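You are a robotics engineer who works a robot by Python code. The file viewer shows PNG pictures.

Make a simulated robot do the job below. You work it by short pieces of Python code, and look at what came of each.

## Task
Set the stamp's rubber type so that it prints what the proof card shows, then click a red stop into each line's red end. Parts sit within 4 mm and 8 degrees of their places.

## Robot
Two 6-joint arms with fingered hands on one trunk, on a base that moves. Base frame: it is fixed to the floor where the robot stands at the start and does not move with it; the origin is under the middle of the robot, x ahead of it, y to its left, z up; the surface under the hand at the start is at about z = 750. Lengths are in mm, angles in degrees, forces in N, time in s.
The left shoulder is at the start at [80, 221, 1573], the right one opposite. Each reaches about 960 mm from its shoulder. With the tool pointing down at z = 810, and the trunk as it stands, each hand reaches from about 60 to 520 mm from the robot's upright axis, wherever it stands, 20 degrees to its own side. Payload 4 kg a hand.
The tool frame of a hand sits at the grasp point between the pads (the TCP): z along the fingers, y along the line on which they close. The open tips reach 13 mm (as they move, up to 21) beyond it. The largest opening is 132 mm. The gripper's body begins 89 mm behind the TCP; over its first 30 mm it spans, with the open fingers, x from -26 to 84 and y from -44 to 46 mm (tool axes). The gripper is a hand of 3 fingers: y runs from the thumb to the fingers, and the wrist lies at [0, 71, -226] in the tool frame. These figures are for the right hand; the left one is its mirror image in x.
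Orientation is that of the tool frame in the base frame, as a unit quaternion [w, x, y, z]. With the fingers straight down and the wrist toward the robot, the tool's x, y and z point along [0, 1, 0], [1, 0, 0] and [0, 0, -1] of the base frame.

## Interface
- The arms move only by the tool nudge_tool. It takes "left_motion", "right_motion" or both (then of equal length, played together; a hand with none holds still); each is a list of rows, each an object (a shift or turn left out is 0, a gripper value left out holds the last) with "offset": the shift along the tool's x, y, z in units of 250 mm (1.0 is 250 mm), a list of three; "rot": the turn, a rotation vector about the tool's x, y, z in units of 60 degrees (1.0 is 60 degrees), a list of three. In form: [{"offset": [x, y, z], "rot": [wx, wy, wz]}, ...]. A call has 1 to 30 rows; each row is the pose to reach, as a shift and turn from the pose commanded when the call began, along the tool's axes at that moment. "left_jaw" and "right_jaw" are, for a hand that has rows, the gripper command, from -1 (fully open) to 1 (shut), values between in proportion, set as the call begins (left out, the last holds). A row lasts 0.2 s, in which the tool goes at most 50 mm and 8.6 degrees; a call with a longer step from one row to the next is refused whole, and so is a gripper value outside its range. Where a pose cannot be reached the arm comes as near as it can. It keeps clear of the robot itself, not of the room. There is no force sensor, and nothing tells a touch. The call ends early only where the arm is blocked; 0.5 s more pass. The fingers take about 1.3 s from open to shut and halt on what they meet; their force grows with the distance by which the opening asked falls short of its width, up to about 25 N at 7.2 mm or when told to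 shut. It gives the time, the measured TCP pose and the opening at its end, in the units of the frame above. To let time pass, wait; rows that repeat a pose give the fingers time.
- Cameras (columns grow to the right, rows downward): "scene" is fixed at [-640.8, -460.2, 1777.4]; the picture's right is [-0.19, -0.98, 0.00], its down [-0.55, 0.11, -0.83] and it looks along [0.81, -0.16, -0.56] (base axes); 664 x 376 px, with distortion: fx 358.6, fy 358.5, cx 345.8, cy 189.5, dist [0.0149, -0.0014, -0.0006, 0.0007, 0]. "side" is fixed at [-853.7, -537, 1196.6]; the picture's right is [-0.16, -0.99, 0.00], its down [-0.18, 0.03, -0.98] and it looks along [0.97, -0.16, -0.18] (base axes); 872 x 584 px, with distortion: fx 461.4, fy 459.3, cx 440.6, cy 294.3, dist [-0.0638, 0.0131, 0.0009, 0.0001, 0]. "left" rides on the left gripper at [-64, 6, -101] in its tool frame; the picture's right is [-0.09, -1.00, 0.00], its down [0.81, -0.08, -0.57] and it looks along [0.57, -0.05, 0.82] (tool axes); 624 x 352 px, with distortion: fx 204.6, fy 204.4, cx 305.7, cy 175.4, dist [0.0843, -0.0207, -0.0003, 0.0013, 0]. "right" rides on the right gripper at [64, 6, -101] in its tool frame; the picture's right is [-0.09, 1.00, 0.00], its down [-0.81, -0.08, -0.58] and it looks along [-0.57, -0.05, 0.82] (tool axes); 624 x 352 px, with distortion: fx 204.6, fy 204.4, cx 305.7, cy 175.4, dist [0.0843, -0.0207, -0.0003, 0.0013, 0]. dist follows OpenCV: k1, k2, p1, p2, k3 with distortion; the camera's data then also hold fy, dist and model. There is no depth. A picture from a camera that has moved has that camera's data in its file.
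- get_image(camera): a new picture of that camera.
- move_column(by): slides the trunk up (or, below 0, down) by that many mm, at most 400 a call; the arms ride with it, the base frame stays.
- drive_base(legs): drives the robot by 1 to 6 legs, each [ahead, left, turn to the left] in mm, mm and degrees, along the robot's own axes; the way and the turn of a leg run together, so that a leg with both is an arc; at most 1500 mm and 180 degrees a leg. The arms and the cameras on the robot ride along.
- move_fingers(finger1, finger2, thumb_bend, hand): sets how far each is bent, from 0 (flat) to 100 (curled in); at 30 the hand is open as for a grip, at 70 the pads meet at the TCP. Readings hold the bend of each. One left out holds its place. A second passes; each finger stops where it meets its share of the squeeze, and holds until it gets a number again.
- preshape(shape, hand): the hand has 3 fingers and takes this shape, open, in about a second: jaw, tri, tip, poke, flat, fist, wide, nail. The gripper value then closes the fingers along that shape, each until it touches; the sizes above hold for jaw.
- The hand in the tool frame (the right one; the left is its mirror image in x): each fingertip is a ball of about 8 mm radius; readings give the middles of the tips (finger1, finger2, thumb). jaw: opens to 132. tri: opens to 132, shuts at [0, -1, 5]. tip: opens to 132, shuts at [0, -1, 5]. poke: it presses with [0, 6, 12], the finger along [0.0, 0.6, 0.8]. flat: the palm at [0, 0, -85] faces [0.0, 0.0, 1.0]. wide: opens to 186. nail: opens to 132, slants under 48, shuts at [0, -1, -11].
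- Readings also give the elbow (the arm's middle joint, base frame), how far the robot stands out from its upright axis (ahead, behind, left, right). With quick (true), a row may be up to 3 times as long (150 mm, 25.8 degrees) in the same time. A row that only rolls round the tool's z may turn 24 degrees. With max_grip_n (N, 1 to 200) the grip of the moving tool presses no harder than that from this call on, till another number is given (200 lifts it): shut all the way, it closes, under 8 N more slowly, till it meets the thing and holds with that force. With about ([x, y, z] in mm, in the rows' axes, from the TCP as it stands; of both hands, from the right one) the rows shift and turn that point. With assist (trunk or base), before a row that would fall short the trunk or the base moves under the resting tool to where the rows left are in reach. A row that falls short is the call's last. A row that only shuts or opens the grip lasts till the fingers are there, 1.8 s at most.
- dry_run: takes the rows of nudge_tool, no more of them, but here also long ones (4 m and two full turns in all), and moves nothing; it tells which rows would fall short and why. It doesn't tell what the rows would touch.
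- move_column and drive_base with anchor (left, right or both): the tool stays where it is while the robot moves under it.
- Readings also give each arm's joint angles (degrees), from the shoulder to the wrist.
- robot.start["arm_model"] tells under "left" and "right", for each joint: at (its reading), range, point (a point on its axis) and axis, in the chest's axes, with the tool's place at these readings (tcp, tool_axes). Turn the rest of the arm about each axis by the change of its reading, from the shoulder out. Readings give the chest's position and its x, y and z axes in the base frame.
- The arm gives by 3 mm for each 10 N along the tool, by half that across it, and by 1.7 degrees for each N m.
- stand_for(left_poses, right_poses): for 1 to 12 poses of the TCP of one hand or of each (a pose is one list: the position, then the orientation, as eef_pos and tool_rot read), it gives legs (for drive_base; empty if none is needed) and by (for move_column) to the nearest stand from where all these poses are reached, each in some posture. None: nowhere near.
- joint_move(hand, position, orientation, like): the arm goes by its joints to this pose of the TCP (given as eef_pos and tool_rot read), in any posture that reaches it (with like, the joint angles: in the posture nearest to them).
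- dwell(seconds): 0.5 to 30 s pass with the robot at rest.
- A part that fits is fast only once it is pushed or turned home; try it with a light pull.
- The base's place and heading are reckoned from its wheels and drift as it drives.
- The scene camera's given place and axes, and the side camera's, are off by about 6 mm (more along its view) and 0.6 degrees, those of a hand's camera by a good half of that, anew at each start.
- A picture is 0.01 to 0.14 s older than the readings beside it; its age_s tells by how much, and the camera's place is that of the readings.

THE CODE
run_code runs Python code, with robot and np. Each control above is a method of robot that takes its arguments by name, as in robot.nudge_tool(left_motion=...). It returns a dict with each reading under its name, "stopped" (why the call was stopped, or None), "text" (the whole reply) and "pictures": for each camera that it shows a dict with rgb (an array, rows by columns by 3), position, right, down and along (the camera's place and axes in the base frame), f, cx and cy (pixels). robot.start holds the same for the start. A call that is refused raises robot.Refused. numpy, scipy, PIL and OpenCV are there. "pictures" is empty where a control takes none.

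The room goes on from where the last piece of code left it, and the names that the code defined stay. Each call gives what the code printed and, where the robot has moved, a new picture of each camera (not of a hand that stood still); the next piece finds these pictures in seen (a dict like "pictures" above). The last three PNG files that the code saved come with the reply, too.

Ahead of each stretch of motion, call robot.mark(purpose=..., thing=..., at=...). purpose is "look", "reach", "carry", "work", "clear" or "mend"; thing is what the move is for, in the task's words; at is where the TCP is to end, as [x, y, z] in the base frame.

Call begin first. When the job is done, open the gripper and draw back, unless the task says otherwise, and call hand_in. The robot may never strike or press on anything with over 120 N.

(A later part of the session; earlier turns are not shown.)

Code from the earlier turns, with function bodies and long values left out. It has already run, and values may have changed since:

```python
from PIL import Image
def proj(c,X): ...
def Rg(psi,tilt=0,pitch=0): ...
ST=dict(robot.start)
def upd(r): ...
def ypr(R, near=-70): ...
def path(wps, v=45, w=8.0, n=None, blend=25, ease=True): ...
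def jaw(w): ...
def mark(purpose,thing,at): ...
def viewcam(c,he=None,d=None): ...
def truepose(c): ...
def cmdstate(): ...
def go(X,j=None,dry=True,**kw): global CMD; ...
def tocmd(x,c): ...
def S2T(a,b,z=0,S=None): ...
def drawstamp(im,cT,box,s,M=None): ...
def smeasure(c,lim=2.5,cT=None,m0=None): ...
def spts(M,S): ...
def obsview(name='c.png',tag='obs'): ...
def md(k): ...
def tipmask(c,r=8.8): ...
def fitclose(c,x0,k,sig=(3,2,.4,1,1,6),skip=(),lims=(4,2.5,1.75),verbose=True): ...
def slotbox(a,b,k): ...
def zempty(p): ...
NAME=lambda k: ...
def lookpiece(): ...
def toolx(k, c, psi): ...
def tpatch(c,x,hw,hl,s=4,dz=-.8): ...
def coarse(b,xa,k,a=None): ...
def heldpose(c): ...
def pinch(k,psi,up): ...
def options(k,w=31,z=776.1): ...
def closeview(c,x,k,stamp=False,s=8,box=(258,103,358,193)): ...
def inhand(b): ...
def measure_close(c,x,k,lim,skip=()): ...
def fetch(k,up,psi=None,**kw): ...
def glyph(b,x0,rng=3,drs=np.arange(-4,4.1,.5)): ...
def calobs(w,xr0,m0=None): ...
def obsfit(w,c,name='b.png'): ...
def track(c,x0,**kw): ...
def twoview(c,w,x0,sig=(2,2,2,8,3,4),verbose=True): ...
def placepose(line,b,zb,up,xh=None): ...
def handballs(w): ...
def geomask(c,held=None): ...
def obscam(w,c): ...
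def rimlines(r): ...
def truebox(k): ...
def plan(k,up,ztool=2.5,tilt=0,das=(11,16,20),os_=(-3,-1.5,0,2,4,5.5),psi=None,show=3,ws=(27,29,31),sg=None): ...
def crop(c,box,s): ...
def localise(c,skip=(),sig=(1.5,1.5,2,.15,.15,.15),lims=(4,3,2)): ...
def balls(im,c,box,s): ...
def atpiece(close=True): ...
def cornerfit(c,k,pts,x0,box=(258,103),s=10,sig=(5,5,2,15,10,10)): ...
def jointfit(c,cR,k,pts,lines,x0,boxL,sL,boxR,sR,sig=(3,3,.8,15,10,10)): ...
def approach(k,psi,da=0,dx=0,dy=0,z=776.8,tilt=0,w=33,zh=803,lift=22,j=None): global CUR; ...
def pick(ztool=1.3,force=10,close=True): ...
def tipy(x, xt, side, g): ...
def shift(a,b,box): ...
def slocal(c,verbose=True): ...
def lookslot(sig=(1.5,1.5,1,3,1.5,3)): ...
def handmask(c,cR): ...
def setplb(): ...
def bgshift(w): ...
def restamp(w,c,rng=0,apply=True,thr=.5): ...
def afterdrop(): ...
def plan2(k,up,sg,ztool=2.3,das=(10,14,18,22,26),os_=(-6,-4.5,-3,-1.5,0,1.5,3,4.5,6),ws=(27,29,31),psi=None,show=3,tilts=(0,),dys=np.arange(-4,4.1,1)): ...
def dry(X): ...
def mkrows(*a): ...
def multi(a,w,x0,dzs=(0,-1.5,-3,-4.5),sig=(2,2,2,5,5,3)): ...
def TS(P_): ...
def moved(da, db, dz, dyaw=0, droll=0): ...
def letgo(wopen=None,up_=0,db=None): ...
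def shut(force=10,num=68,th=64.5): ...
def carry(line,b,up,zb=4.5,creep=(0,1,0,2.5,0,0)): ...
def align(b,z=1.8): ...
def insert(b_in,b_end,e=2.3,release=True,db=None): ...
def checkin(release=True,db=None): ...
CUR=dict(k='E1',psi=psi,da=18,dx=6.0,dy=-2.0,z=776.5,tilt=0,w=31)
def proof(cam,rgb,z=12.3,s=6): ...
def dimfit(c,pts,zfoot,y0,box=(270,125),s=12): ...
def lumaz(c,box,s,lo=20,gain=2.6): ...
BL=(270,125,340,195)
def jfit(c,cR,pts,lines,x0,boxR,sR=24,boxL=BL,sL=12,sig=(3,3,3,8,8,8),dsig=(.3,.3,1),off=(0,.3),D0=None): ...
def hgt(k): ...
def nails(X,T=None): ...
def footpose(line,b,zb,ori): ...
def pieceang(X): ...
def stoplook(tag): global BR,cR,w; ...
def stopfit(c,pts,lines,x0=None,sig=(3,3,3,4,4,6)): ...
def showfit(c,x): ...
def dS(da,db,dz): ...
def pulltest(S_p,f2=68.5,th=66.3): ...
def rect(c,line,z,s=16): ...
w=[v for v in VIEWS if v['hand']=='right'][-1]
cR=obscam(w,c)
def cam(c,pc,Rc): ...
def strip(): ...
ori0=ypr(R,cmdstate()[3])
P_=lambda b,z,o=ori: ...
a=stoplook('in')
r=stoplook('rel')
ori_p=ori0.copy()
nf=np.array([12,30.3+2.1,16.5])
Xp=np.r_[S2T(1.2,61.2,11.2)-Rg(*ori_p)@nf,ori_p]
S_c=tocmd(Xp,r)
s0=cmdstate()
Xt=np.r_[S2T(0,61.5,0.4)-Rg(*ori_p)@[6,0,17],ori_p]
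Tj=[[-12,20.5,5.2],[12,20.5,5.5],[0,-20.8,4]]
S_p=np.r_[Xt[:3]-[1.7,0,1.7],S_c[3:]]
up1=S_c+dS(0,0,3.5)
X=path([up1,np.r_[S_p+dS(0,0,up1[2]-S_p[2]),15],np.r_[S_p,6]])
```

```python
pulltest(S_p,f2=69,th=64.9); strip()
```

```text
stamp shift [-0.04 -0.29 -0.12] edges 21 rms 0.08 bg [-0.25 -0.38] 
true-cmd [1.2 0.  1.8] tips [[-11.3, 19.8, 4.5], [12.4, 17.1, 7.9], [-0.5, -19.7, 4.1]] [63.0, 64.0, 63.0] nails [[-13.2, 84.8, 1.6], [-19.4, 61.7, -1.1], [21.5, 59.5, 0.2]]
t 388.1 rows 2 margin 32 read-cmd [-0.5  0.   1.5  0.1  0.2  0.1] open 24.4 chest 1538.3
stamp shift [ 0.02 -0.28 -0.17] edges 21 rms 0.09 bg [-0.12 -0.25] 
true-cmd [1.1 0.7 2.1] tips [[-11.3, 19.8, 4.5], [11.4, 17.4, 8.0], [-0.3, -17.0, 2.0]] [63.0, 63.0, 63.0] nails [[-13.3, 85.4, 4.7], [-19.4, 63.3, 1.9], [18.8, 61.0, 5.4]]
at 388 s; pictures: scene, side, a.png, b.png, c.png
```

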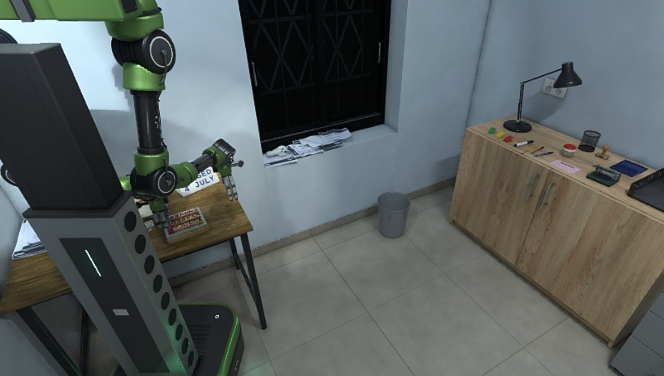

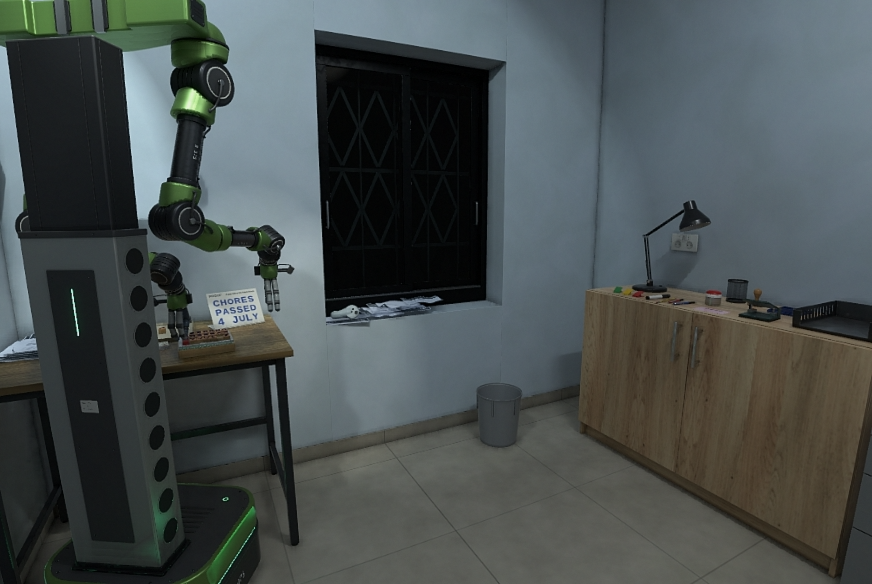

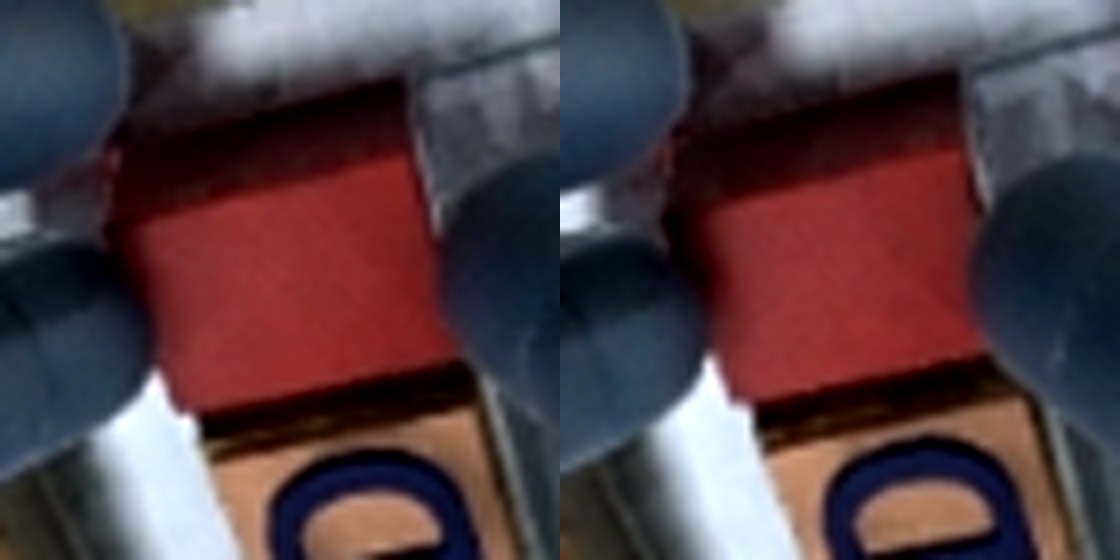

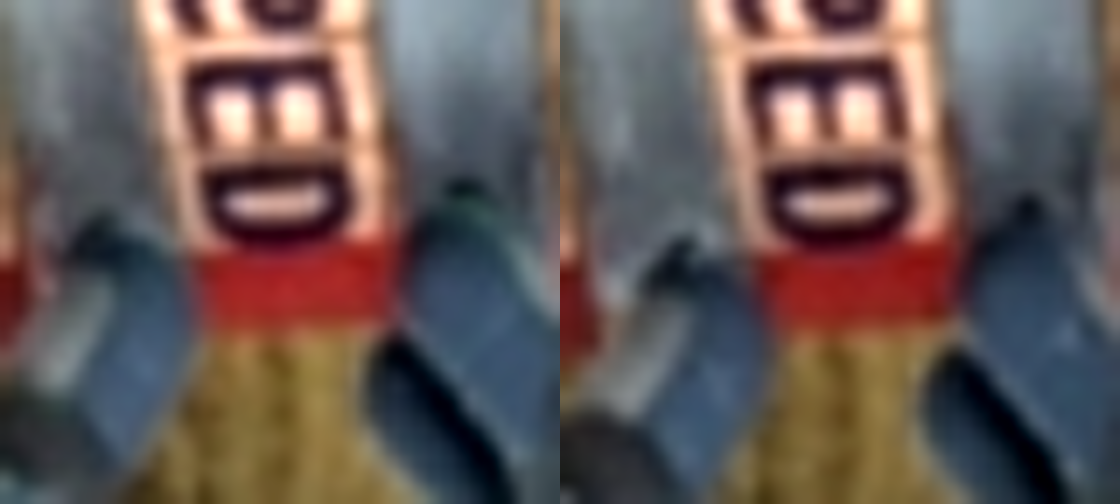

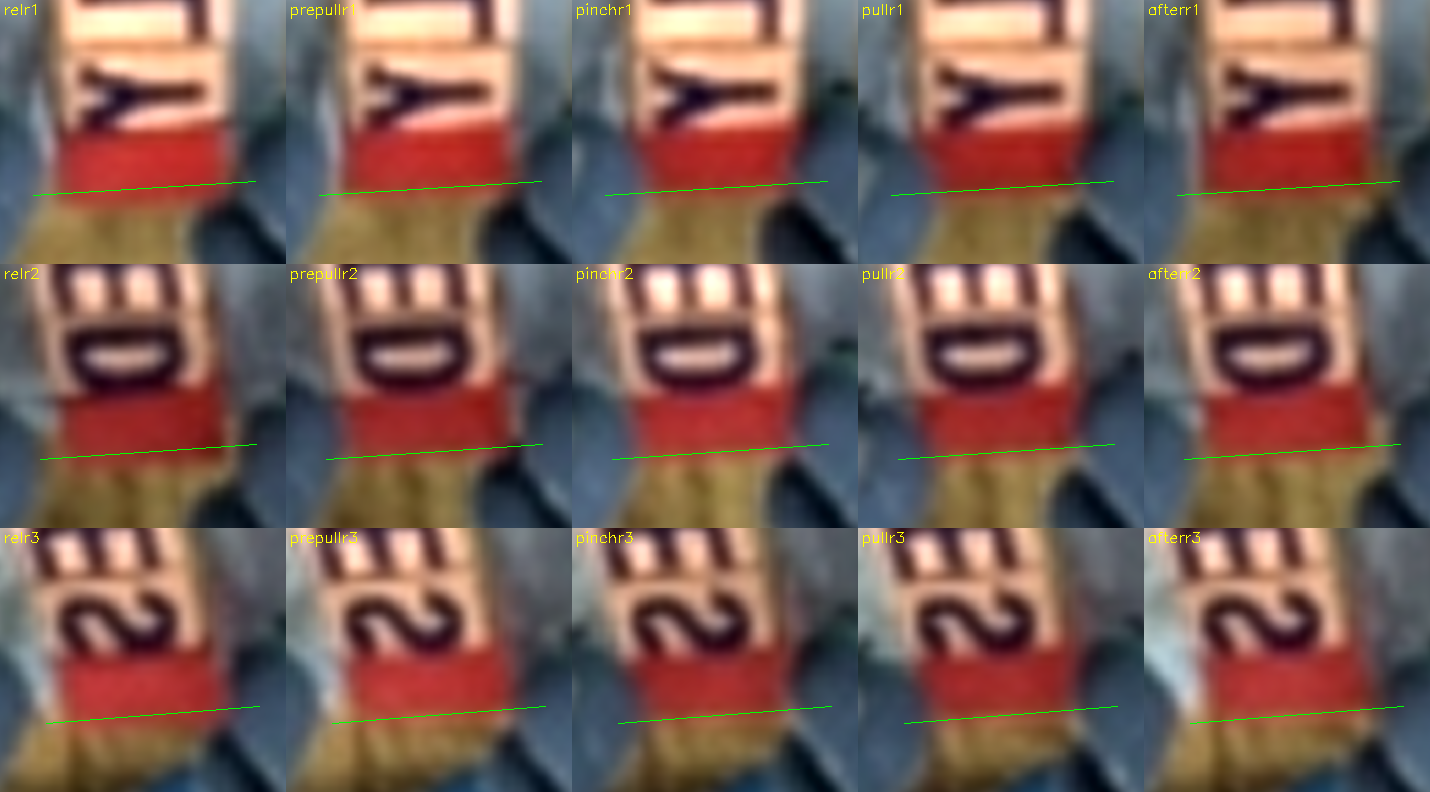

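```python
upd(robot.move_fingers(hand='left',finger2=62.3,thumb_bend=63))
S_q=S_p+dS(0,0,.7)
go(np.array([S_p+dS(0,0,1.5),S_q]),dry=False)
q0=stoplook('prepull'); A0_=lumaz(q0,BL,8,15,2.2)
upd(robot.move_fingers(hand='left',finger2=63.8,thumb_bend=66.5))
q1=stoplook('pinch'); A1=lumaz(q1,BL,8,15,2.2); Image.fromarray(np.hstack([A0_,A1])).save('a.png'); strip()
```

```text
t 390.7 rows 2 margin 32 read-cmd [-0.9  0.2  0.9  0.1  0.1  0.2] open 27.1 chest 1538.4
stamp shift [ 0.   -0.16 -0.18] edges 21 rms 0.09 bg [-0.12 -0.38] 
true-cmd [ 1.3 -0.   2.2] tips [[-11.3, 19.8, 4.5], [12.4, 19.2, 8.0], [0.3, -19.6, 4.0]] [63.0, 62.0, 63.0] nails [[-13.1, 84.7, 2.6], [-21.3, 62.3, -0.1], [21.2, 58.7, 1.4]]
stamp shift [-0.71  0.42  0.16] edges 21 rms 0.16 bg [-0.12 -0.38] applied
true-cmd [1.3 0.  1.9] tips [[-11.3, 19.8, 4.5], [12.1, 18.4, 5.2], [0.4, -17.6, 2.6]] [63.0, 63.0, 64.0] nails [[-12.2, 84.3, 2.3], [-19.5, 62.1, 2.3], [20.1, 59.0, 2.4]]
at 392 s; pictures: scene, side, b.png, a.png, c.png
```

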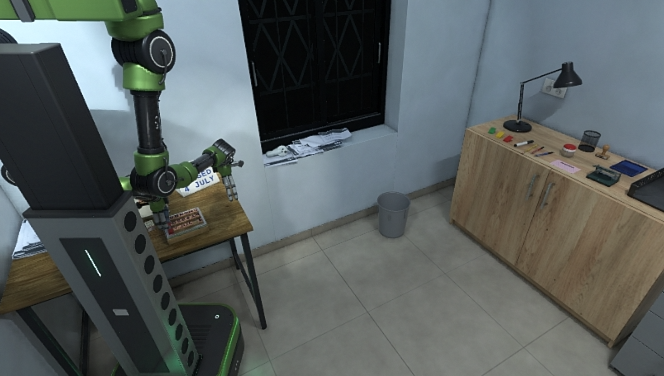

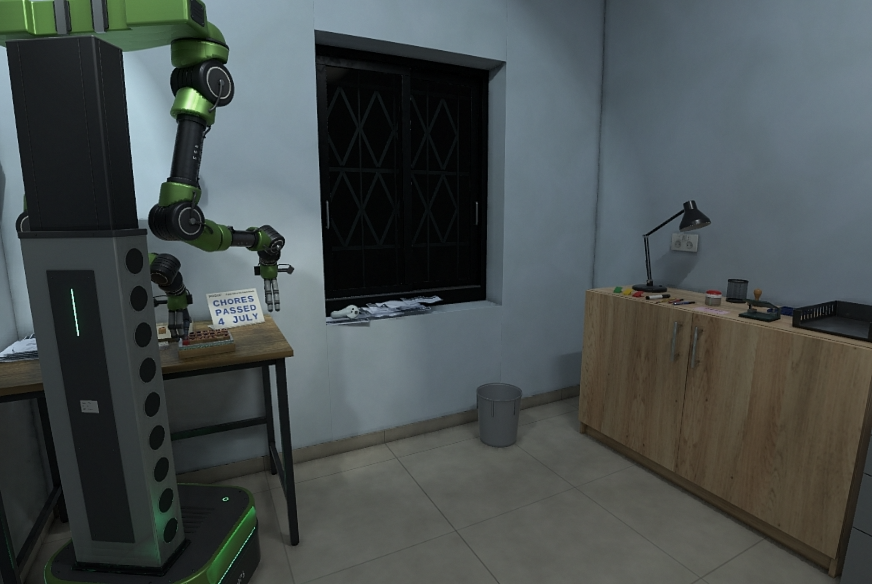

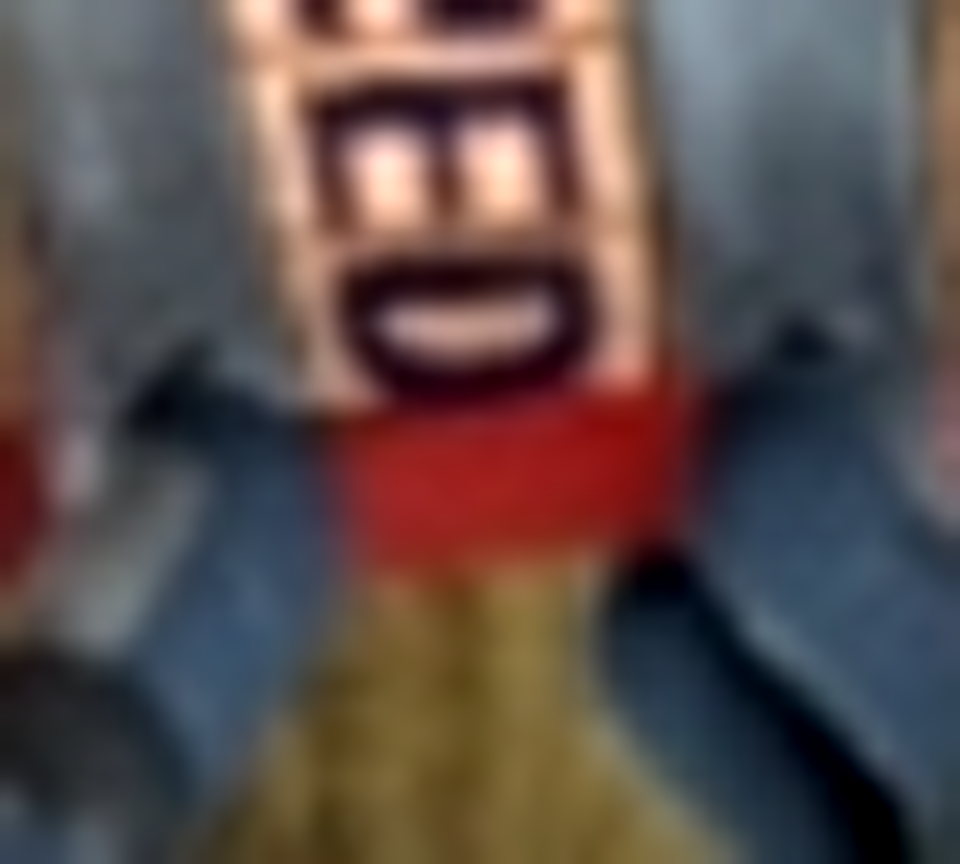

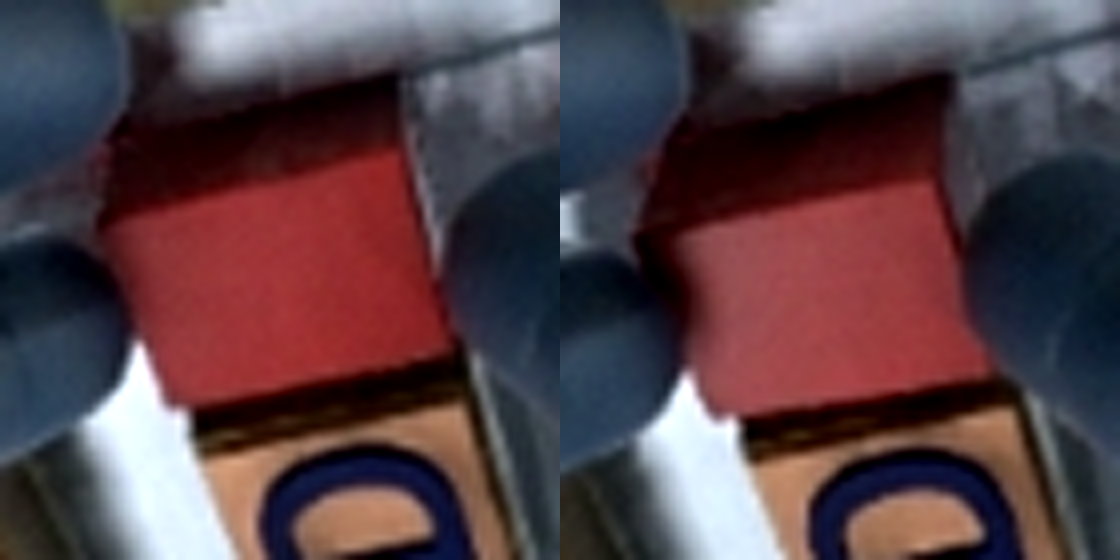

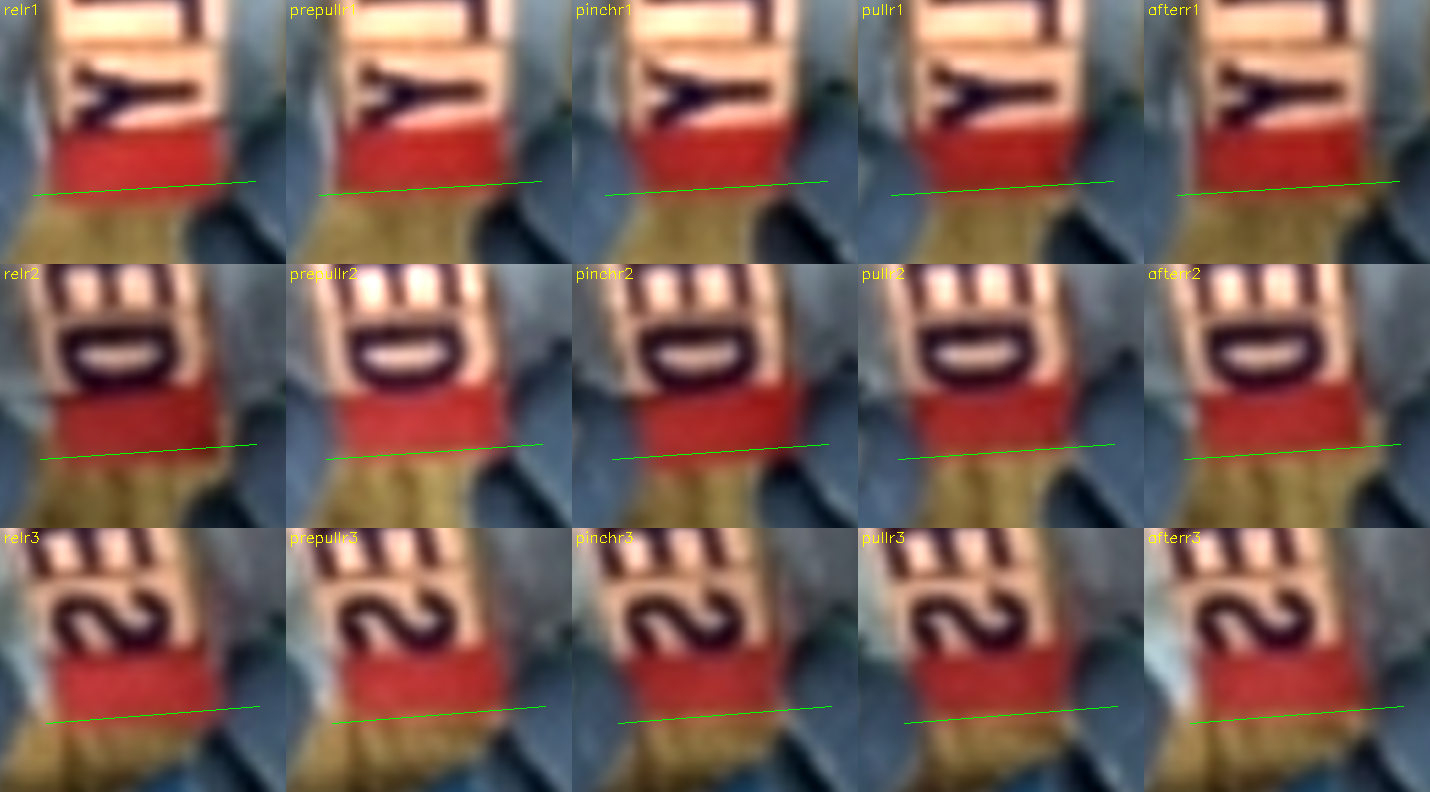

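```python
mark('mend','red stop of line 2',cmdstate())
upd(robot.move_fingers(hand='left',finger2=62.3,thumb_bend=63))
q3=stoplook('after'); strip()
print(ST['text'][-900:] if 'text' in ST else ST.keys())
```

```text
stamp shift [-0.01 -0.19 -0.03] edges 21 rms 0.15 bg [ 0.   -0.25] 
true-cmd [1.6 0.6 2. ] tips [[-11.3, 19.8, 4.5], [11.7, 20.9, 5.1], [0.6, -17.2, 3.7]] [63.0, 62.0, 64.0] nails [[-11.8, 84.9, 2.4], [-21.3, 63.9, 2.5], [20.1, 59.5, 1.5]]
.5, 807.4]
left_tool_rot: [-0.01, -0.706, 0.708, -0.01]
left_grip_width: 24.3
left_shape: fingers
left_bend: [63.0, 62.0, 64.0]
left_fingertips: [[-11.3, 19.8, 4.5], [11.7, 20.9, 5.1], [0.6, -17.2, 3.7]]
left_joint angles: [-76.4, -15.9, 0.0, 89.2, -41.6, -74.3, -79.8]
left_elbow: [593.9, 387.4, 1167.9]
right_eef_pos: [773.4, -203.0, 885.4]
right_tool_rot: [-0.001, 0.815, -0.58, -0.002]
right_grip_width: 131.9
right_shape: jaw
right_bend: [30.0, 30.0, 30.0]
right_fingertips: [[12.4, 73.4, 5.0], [-12.5, 74.2, 5.1], [-0.1, -75.2, 4.1]]
right_joint angles: [18.7, -23.3, 0.0, 108.2, 33.9, -60.9, 120.4]
right_elbow: [411.7, -57.8, 1180.6]
trunk travel left (down, up): [-791.0, 49.0]
robot x, y, heading: [478.1, 117.4, -11.2]
stands out: [432.0, 290.0, 358.0, 357.0]
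chest position: [477.4, 115.8, 1538.3]
chest axes: [[0.9808, -0.1953, -0.0006], [0.1953, 0.9808, 0.0002], [0.0006, -0.0003, 1.0]]
at 394 s; pictures: scene, side, a.png, b.png, c.png
```

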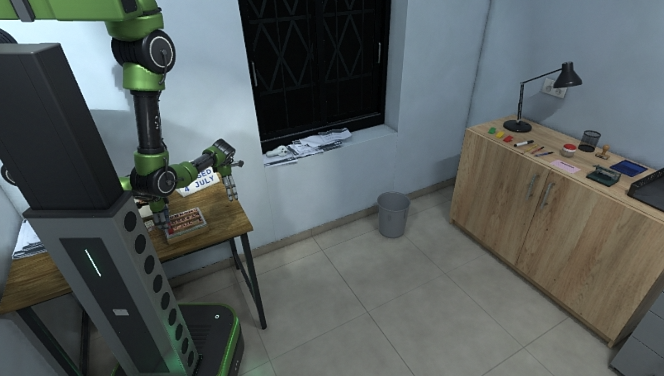

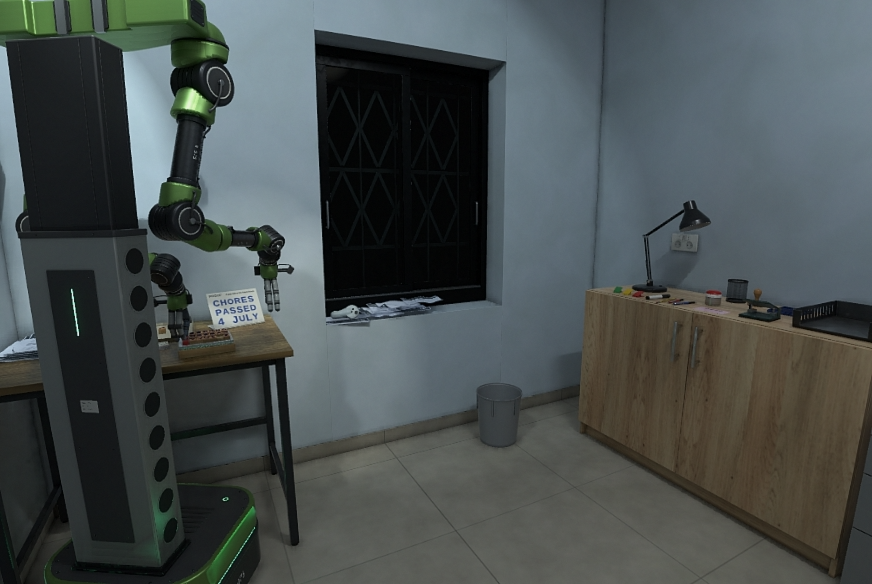

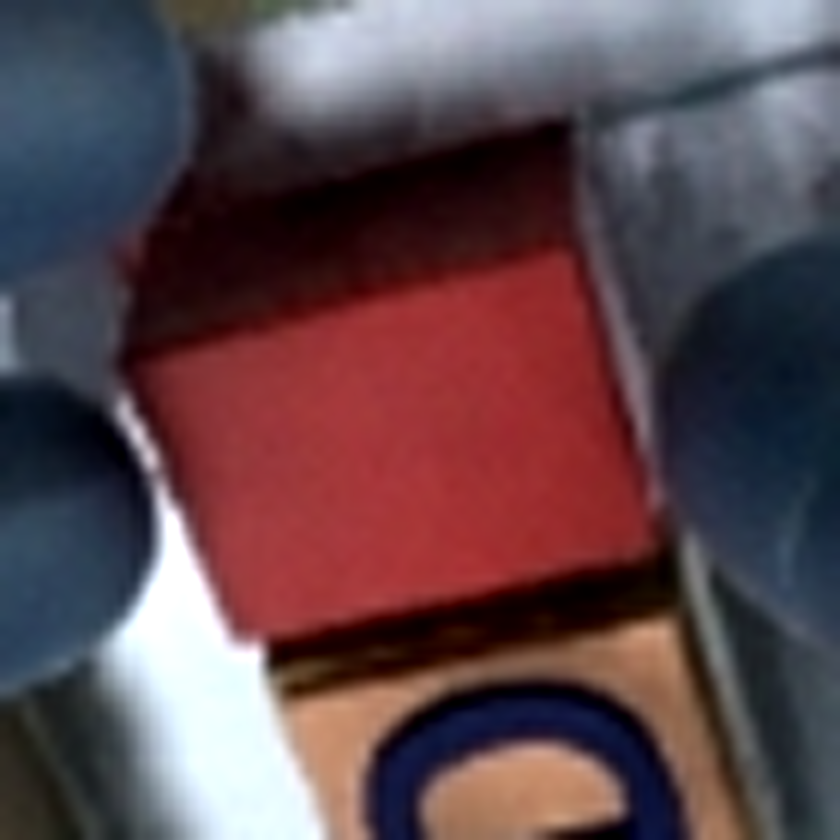

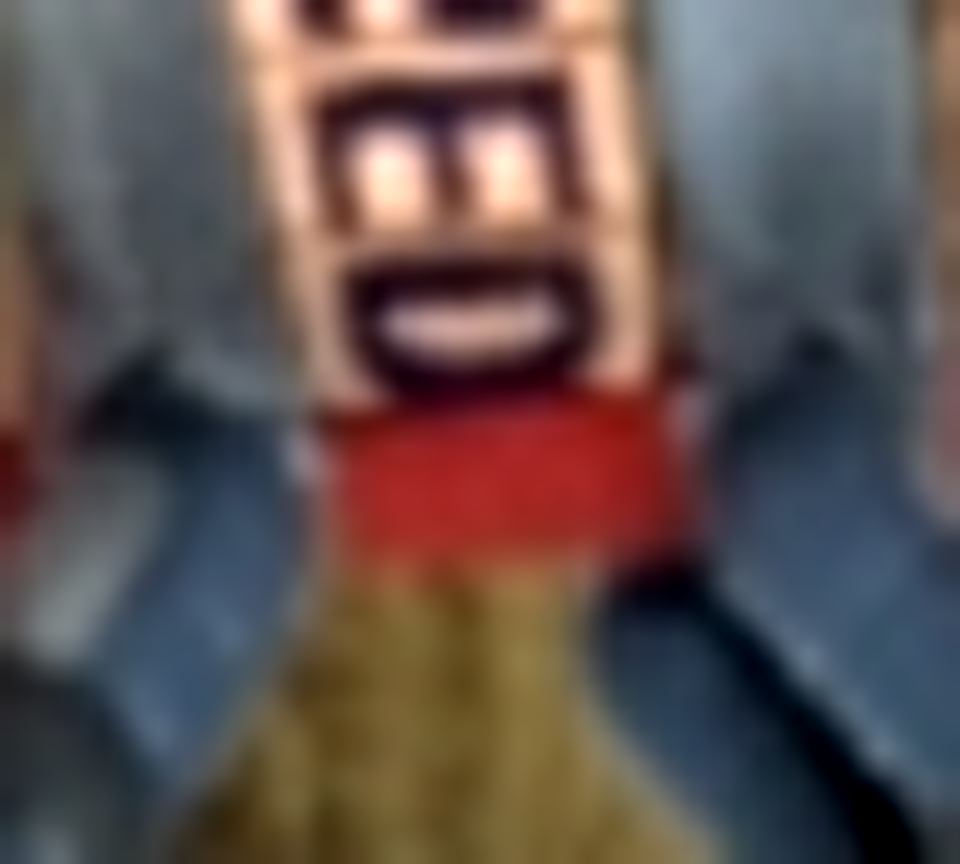

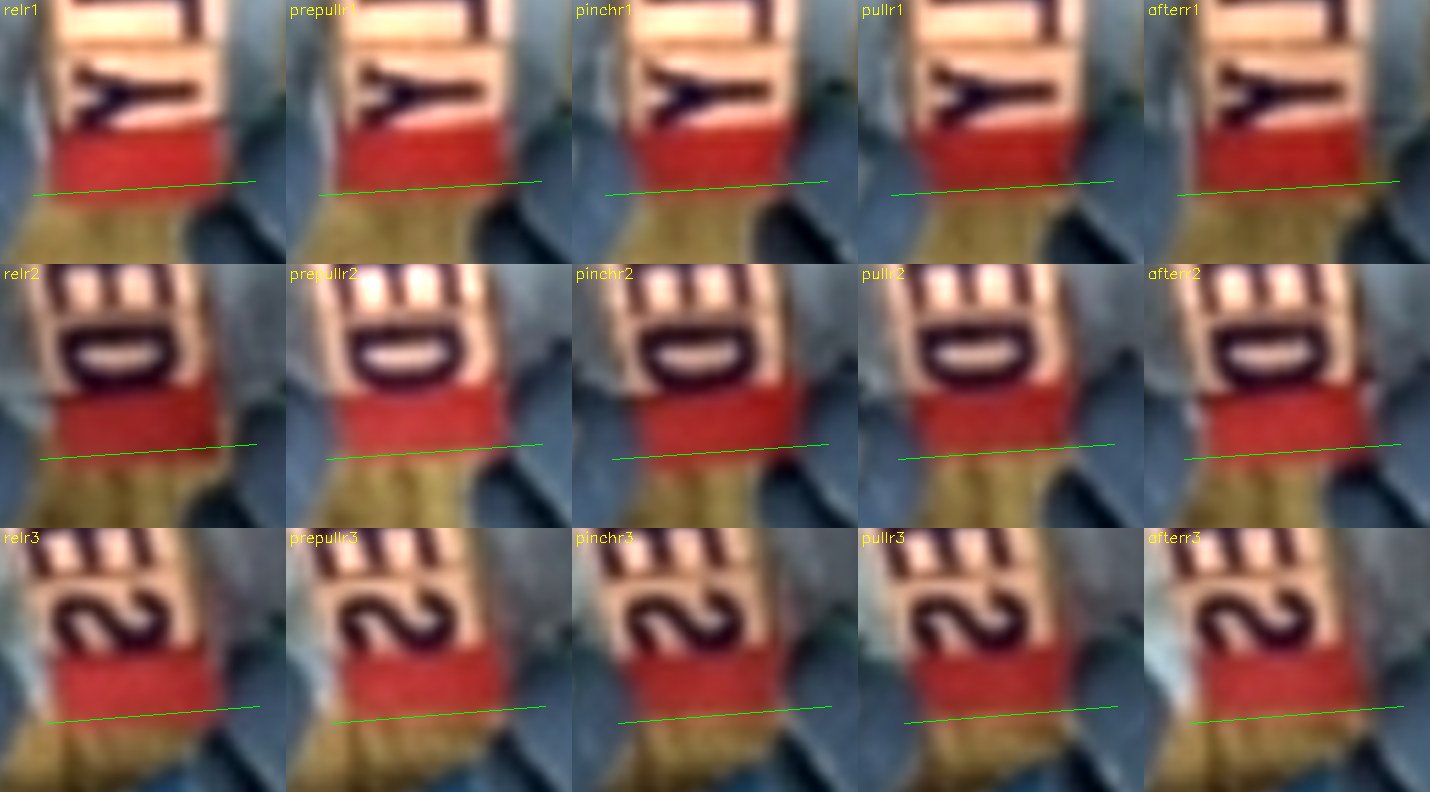

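```python
S_q2=S_q+dS(0,0,-.6)
go(np.array([S_q2]),dry=False,max_grip_n=3)
upd(robot.move_fingers(hand='left',finger2=68,thumb_bend=65.0))
q1=stoplook('soft')
```

```text
t 394.7 rows 1 margin 32 read-cmd [ 0.6 -0.8  1.6  0.1 -0.1  0.4] open 25.5 chest 1538.3
stamp shift [ 0.   -0.15 -0.03] edges 21 rms 0.14 bg [ 0.   -0.25] 
true-cmd [ 1.9 -0.1  1.8] tips [[-11.3, 19.8, 4.5], [12.6, 20.0, 7.0], [-0.6, -17.1, 4.7]] [63.0, 62.0, 66.0] nails [[-11.5, 84.2, 1.6], [-20.5, 62.0, -0.1], [20.7, 59.9, -0.3]]
at 396 s; pictures: scene, side, a.png, b.png
```

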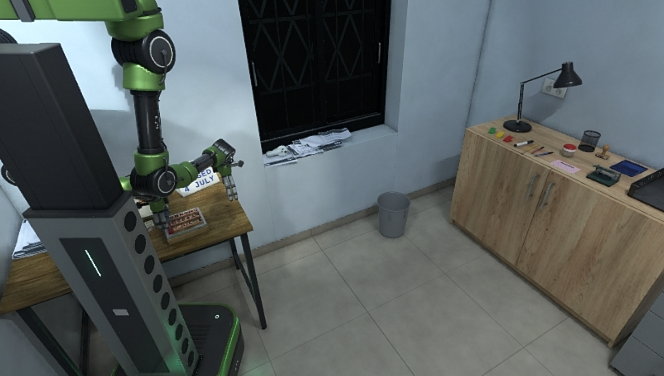

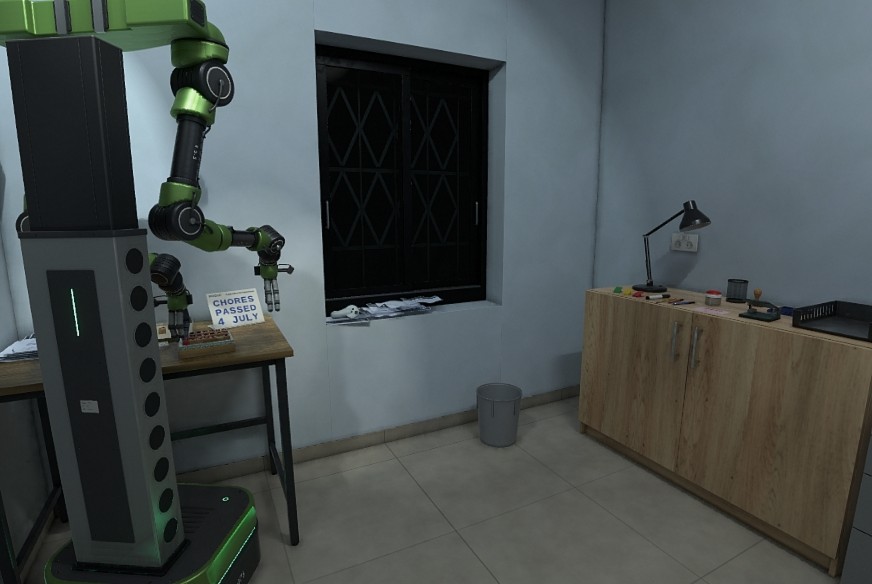

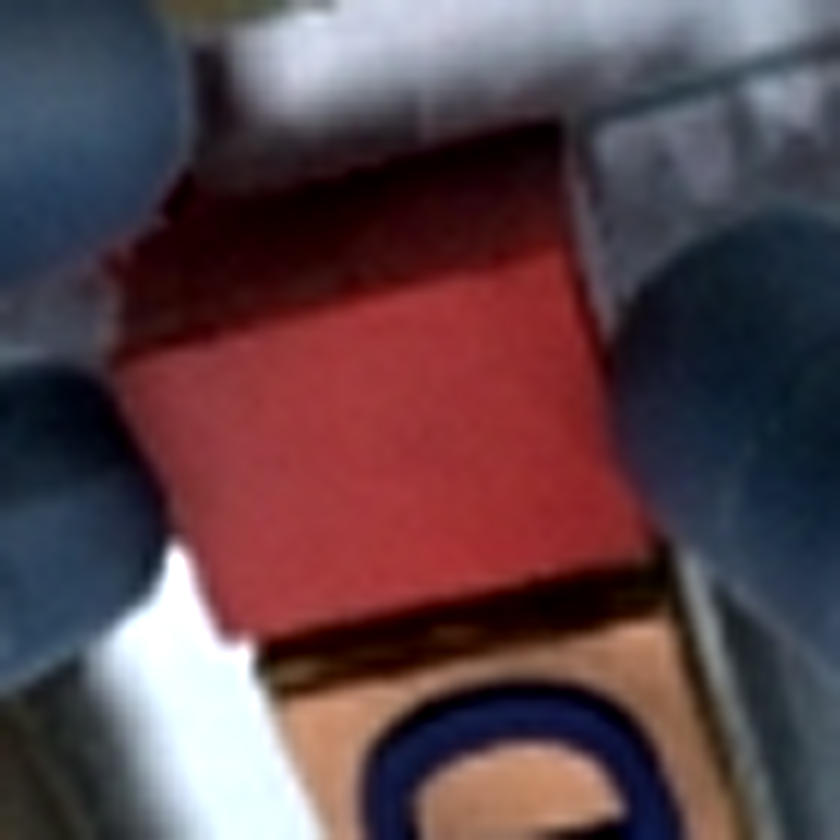

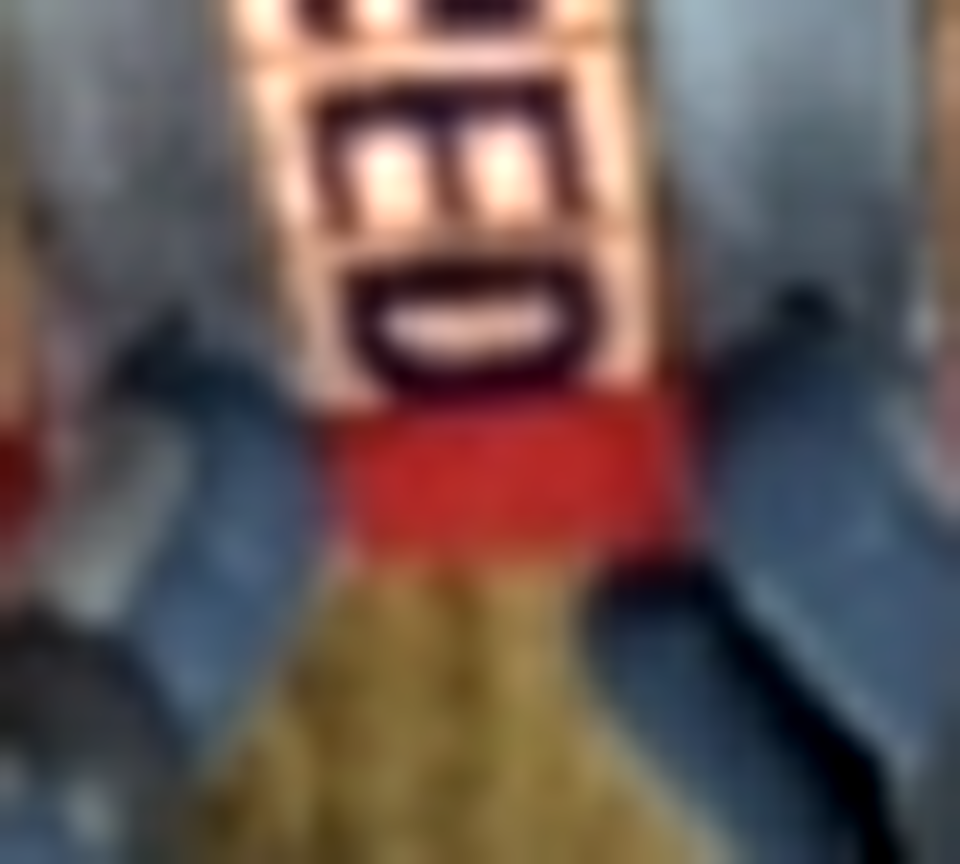

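```python
mark('mend','red stop of line 2: lift it clear',S_q2+dS(0,0,12))
go(np.array([S_q2+dS(0,0,z_) for z_ in (2,6,10,12)]),dry=False)
c=stoplook('lift2')
cen=proj(cR,S2T(0,61,22)); BR=tuple(np.int32([cen[0]-20,cen[1]-24,cen[0]+20,cen[1]+12]))
im=lumaz(c,BL,12,15,2.2); drawstamp(im,viewcam(c),np.array(BL),12); Image.fromarray(im).save('a.png'); im=lumaz(w,BR,24,15,2.2); drawstamp(im,cR,np.array(BR),24); Image.fromarray(im).save('b.png')
```

```text
t 397.3 rows 4 margin 32 read-cmd [-0.1 -0.9 -0.2  0.3  0.2  0.3] open 24.1 chest 1538.3
stamp shift [-0.02 -0.12 -0.03] edges 21 rms 0.14 bg [ 0.   -0.25] 
true-cmd [ 1.7 -0.6  0.5] tips [[-11.3, 19.8, 4.5], [12.6, 20.0, 7.0], [-0.3, -16.3, 4.0]] [63.0, 62.0, 65.0] nails [[-11.8, 83.7, 12.3], [-20.8, 61.5, 10.6], [19.6, 59.5, 11.1]]
at 397 s; pictures: scene, left, side, a.png, b.png
```

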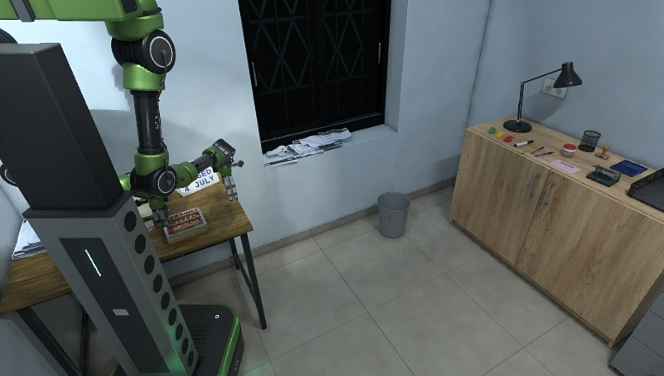

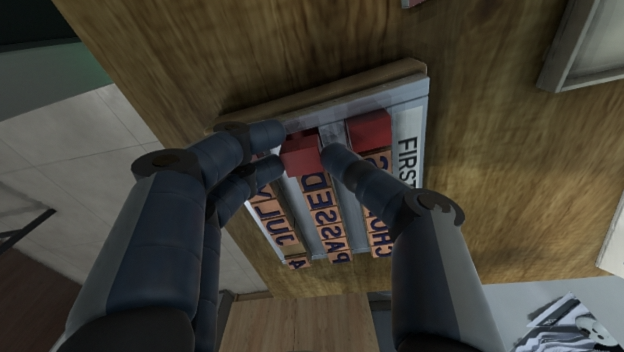

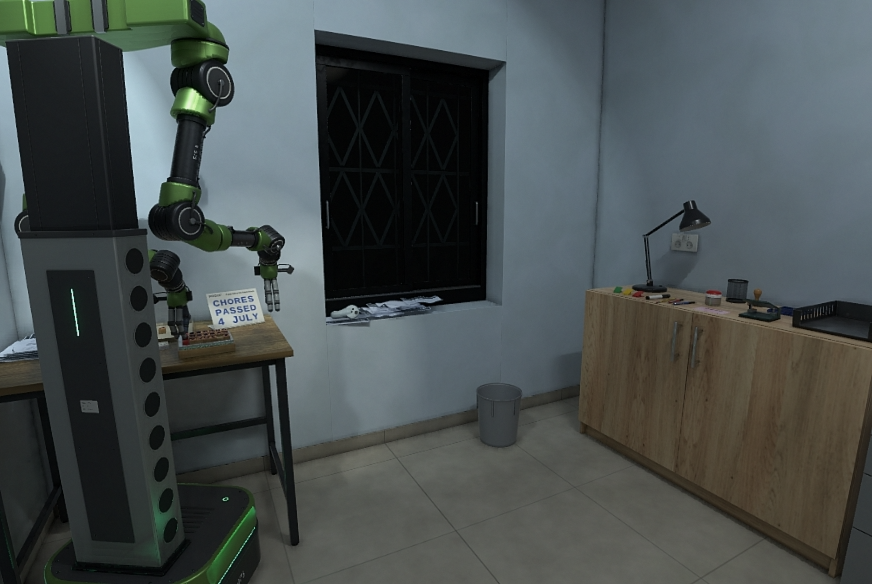

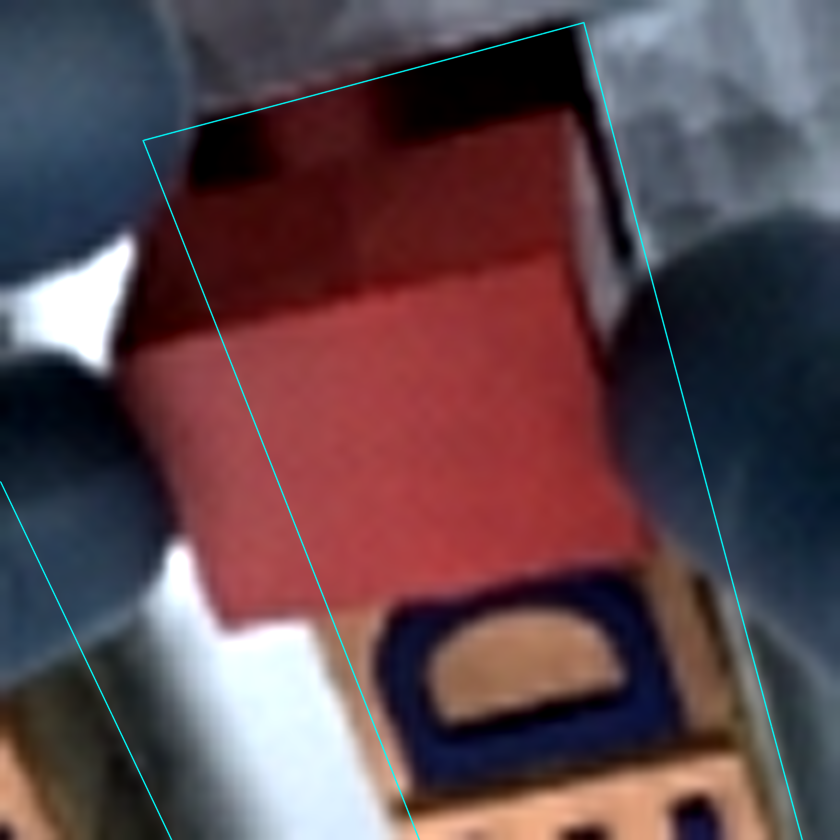

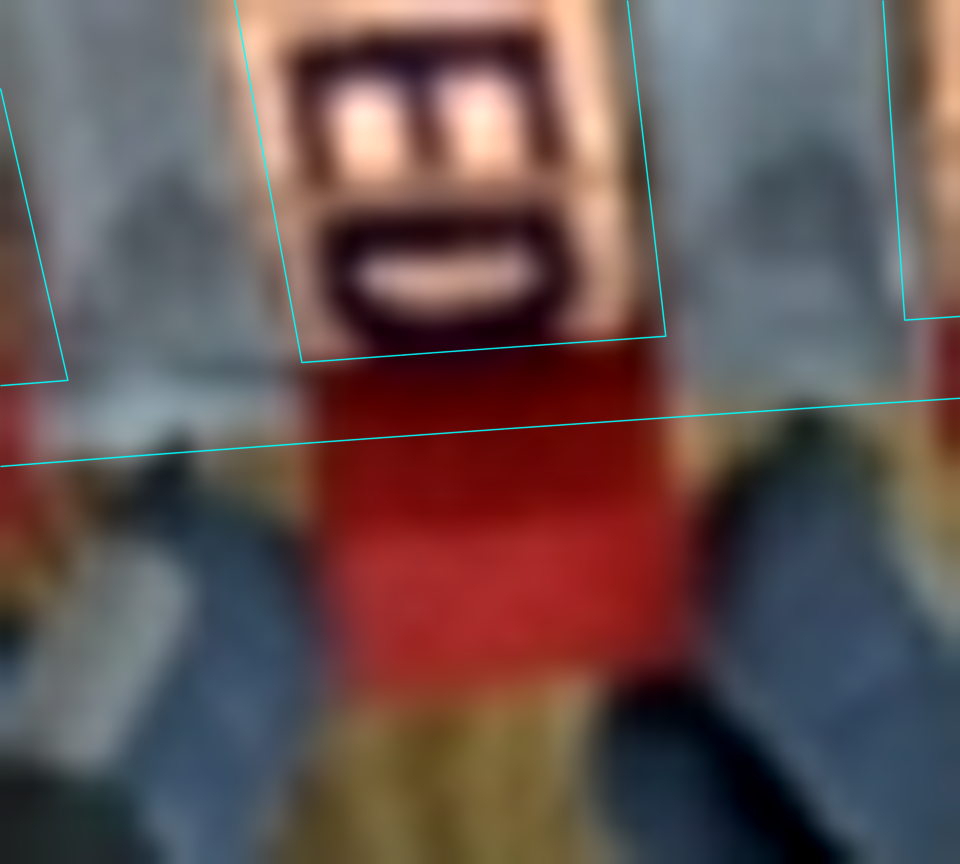

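```python
x5=stopfit(c,{2:(574,103),5:(110,357),6:(565,248),4:(225,635),7:(655,552)},[((4,7),(380,534)),((4,7),(620,515)),((5,6),(400,700)),((5,6),(560,686)),((0,4),(668,450)),((3,7),(310,450))],x0=np.array([6.5,2,6.5,2,-1,-21.]))
showfit(c,x5)
p,R=truepose(c); ori1=ypr(R,cmdstate()[3]); print(ori1); A0=0
for do in ([0,0,0],[0,0,-1]):
    Xe=footpose(2,61.2,-3,ori1+do); print(do,pieceang(Xe),nails(Xe)[0].tolist())
```

```text
[  6.38   1.75   6.5    2.91  -3.51 -21.49  18.39  23.47  14.33] 
 [-1.   1.1 -0.9 -0.7  1.   0.8  1.2 -0.6  0.2 -0.8  1.3 -0.1  0.  -0.7  1.1 -0.1 -0.  -0.1 -0.   0.2 -0.6 -0.1  0.1 -0.   0.1] 
 sd [0.12 0.09 0.17 0.72 0.7  0.44 0.02 0.02 0.02]
foot [-0.16 61.08  6.07] top [-0.93 60.72 21.85] ang [ 0.05 -1.31  2.76]
[[-12.   51.9   6.8]
 [-12.   70.2   7.2]
 [ 11.5  70.2   8.3]
 [ 11.5  51.9   7.9]
 [-12.6  51.5  21.1]
 [-12.7  69.9  21.5]
 [ 10.8  69.9  22.6]
 [ 10.8  51.5  22.2]]
[-198.65    1.74   -0.1 ]
[0, 0, 0] [ 0.05 -1.31  2.76] [[-11.7, 83.8, 3.3], [-20.6, 61.6, 1.5], [19.7, 59.6, 2.0]]
[0, 0, -1] [-0.01 -1.67  1.83] [[-11.5, 83.8, 3.6], [-20.6, 61.6, 1.8], [19.8, 59.5, 1.7]]
at 397 s; pictures: a.png, b.png
```

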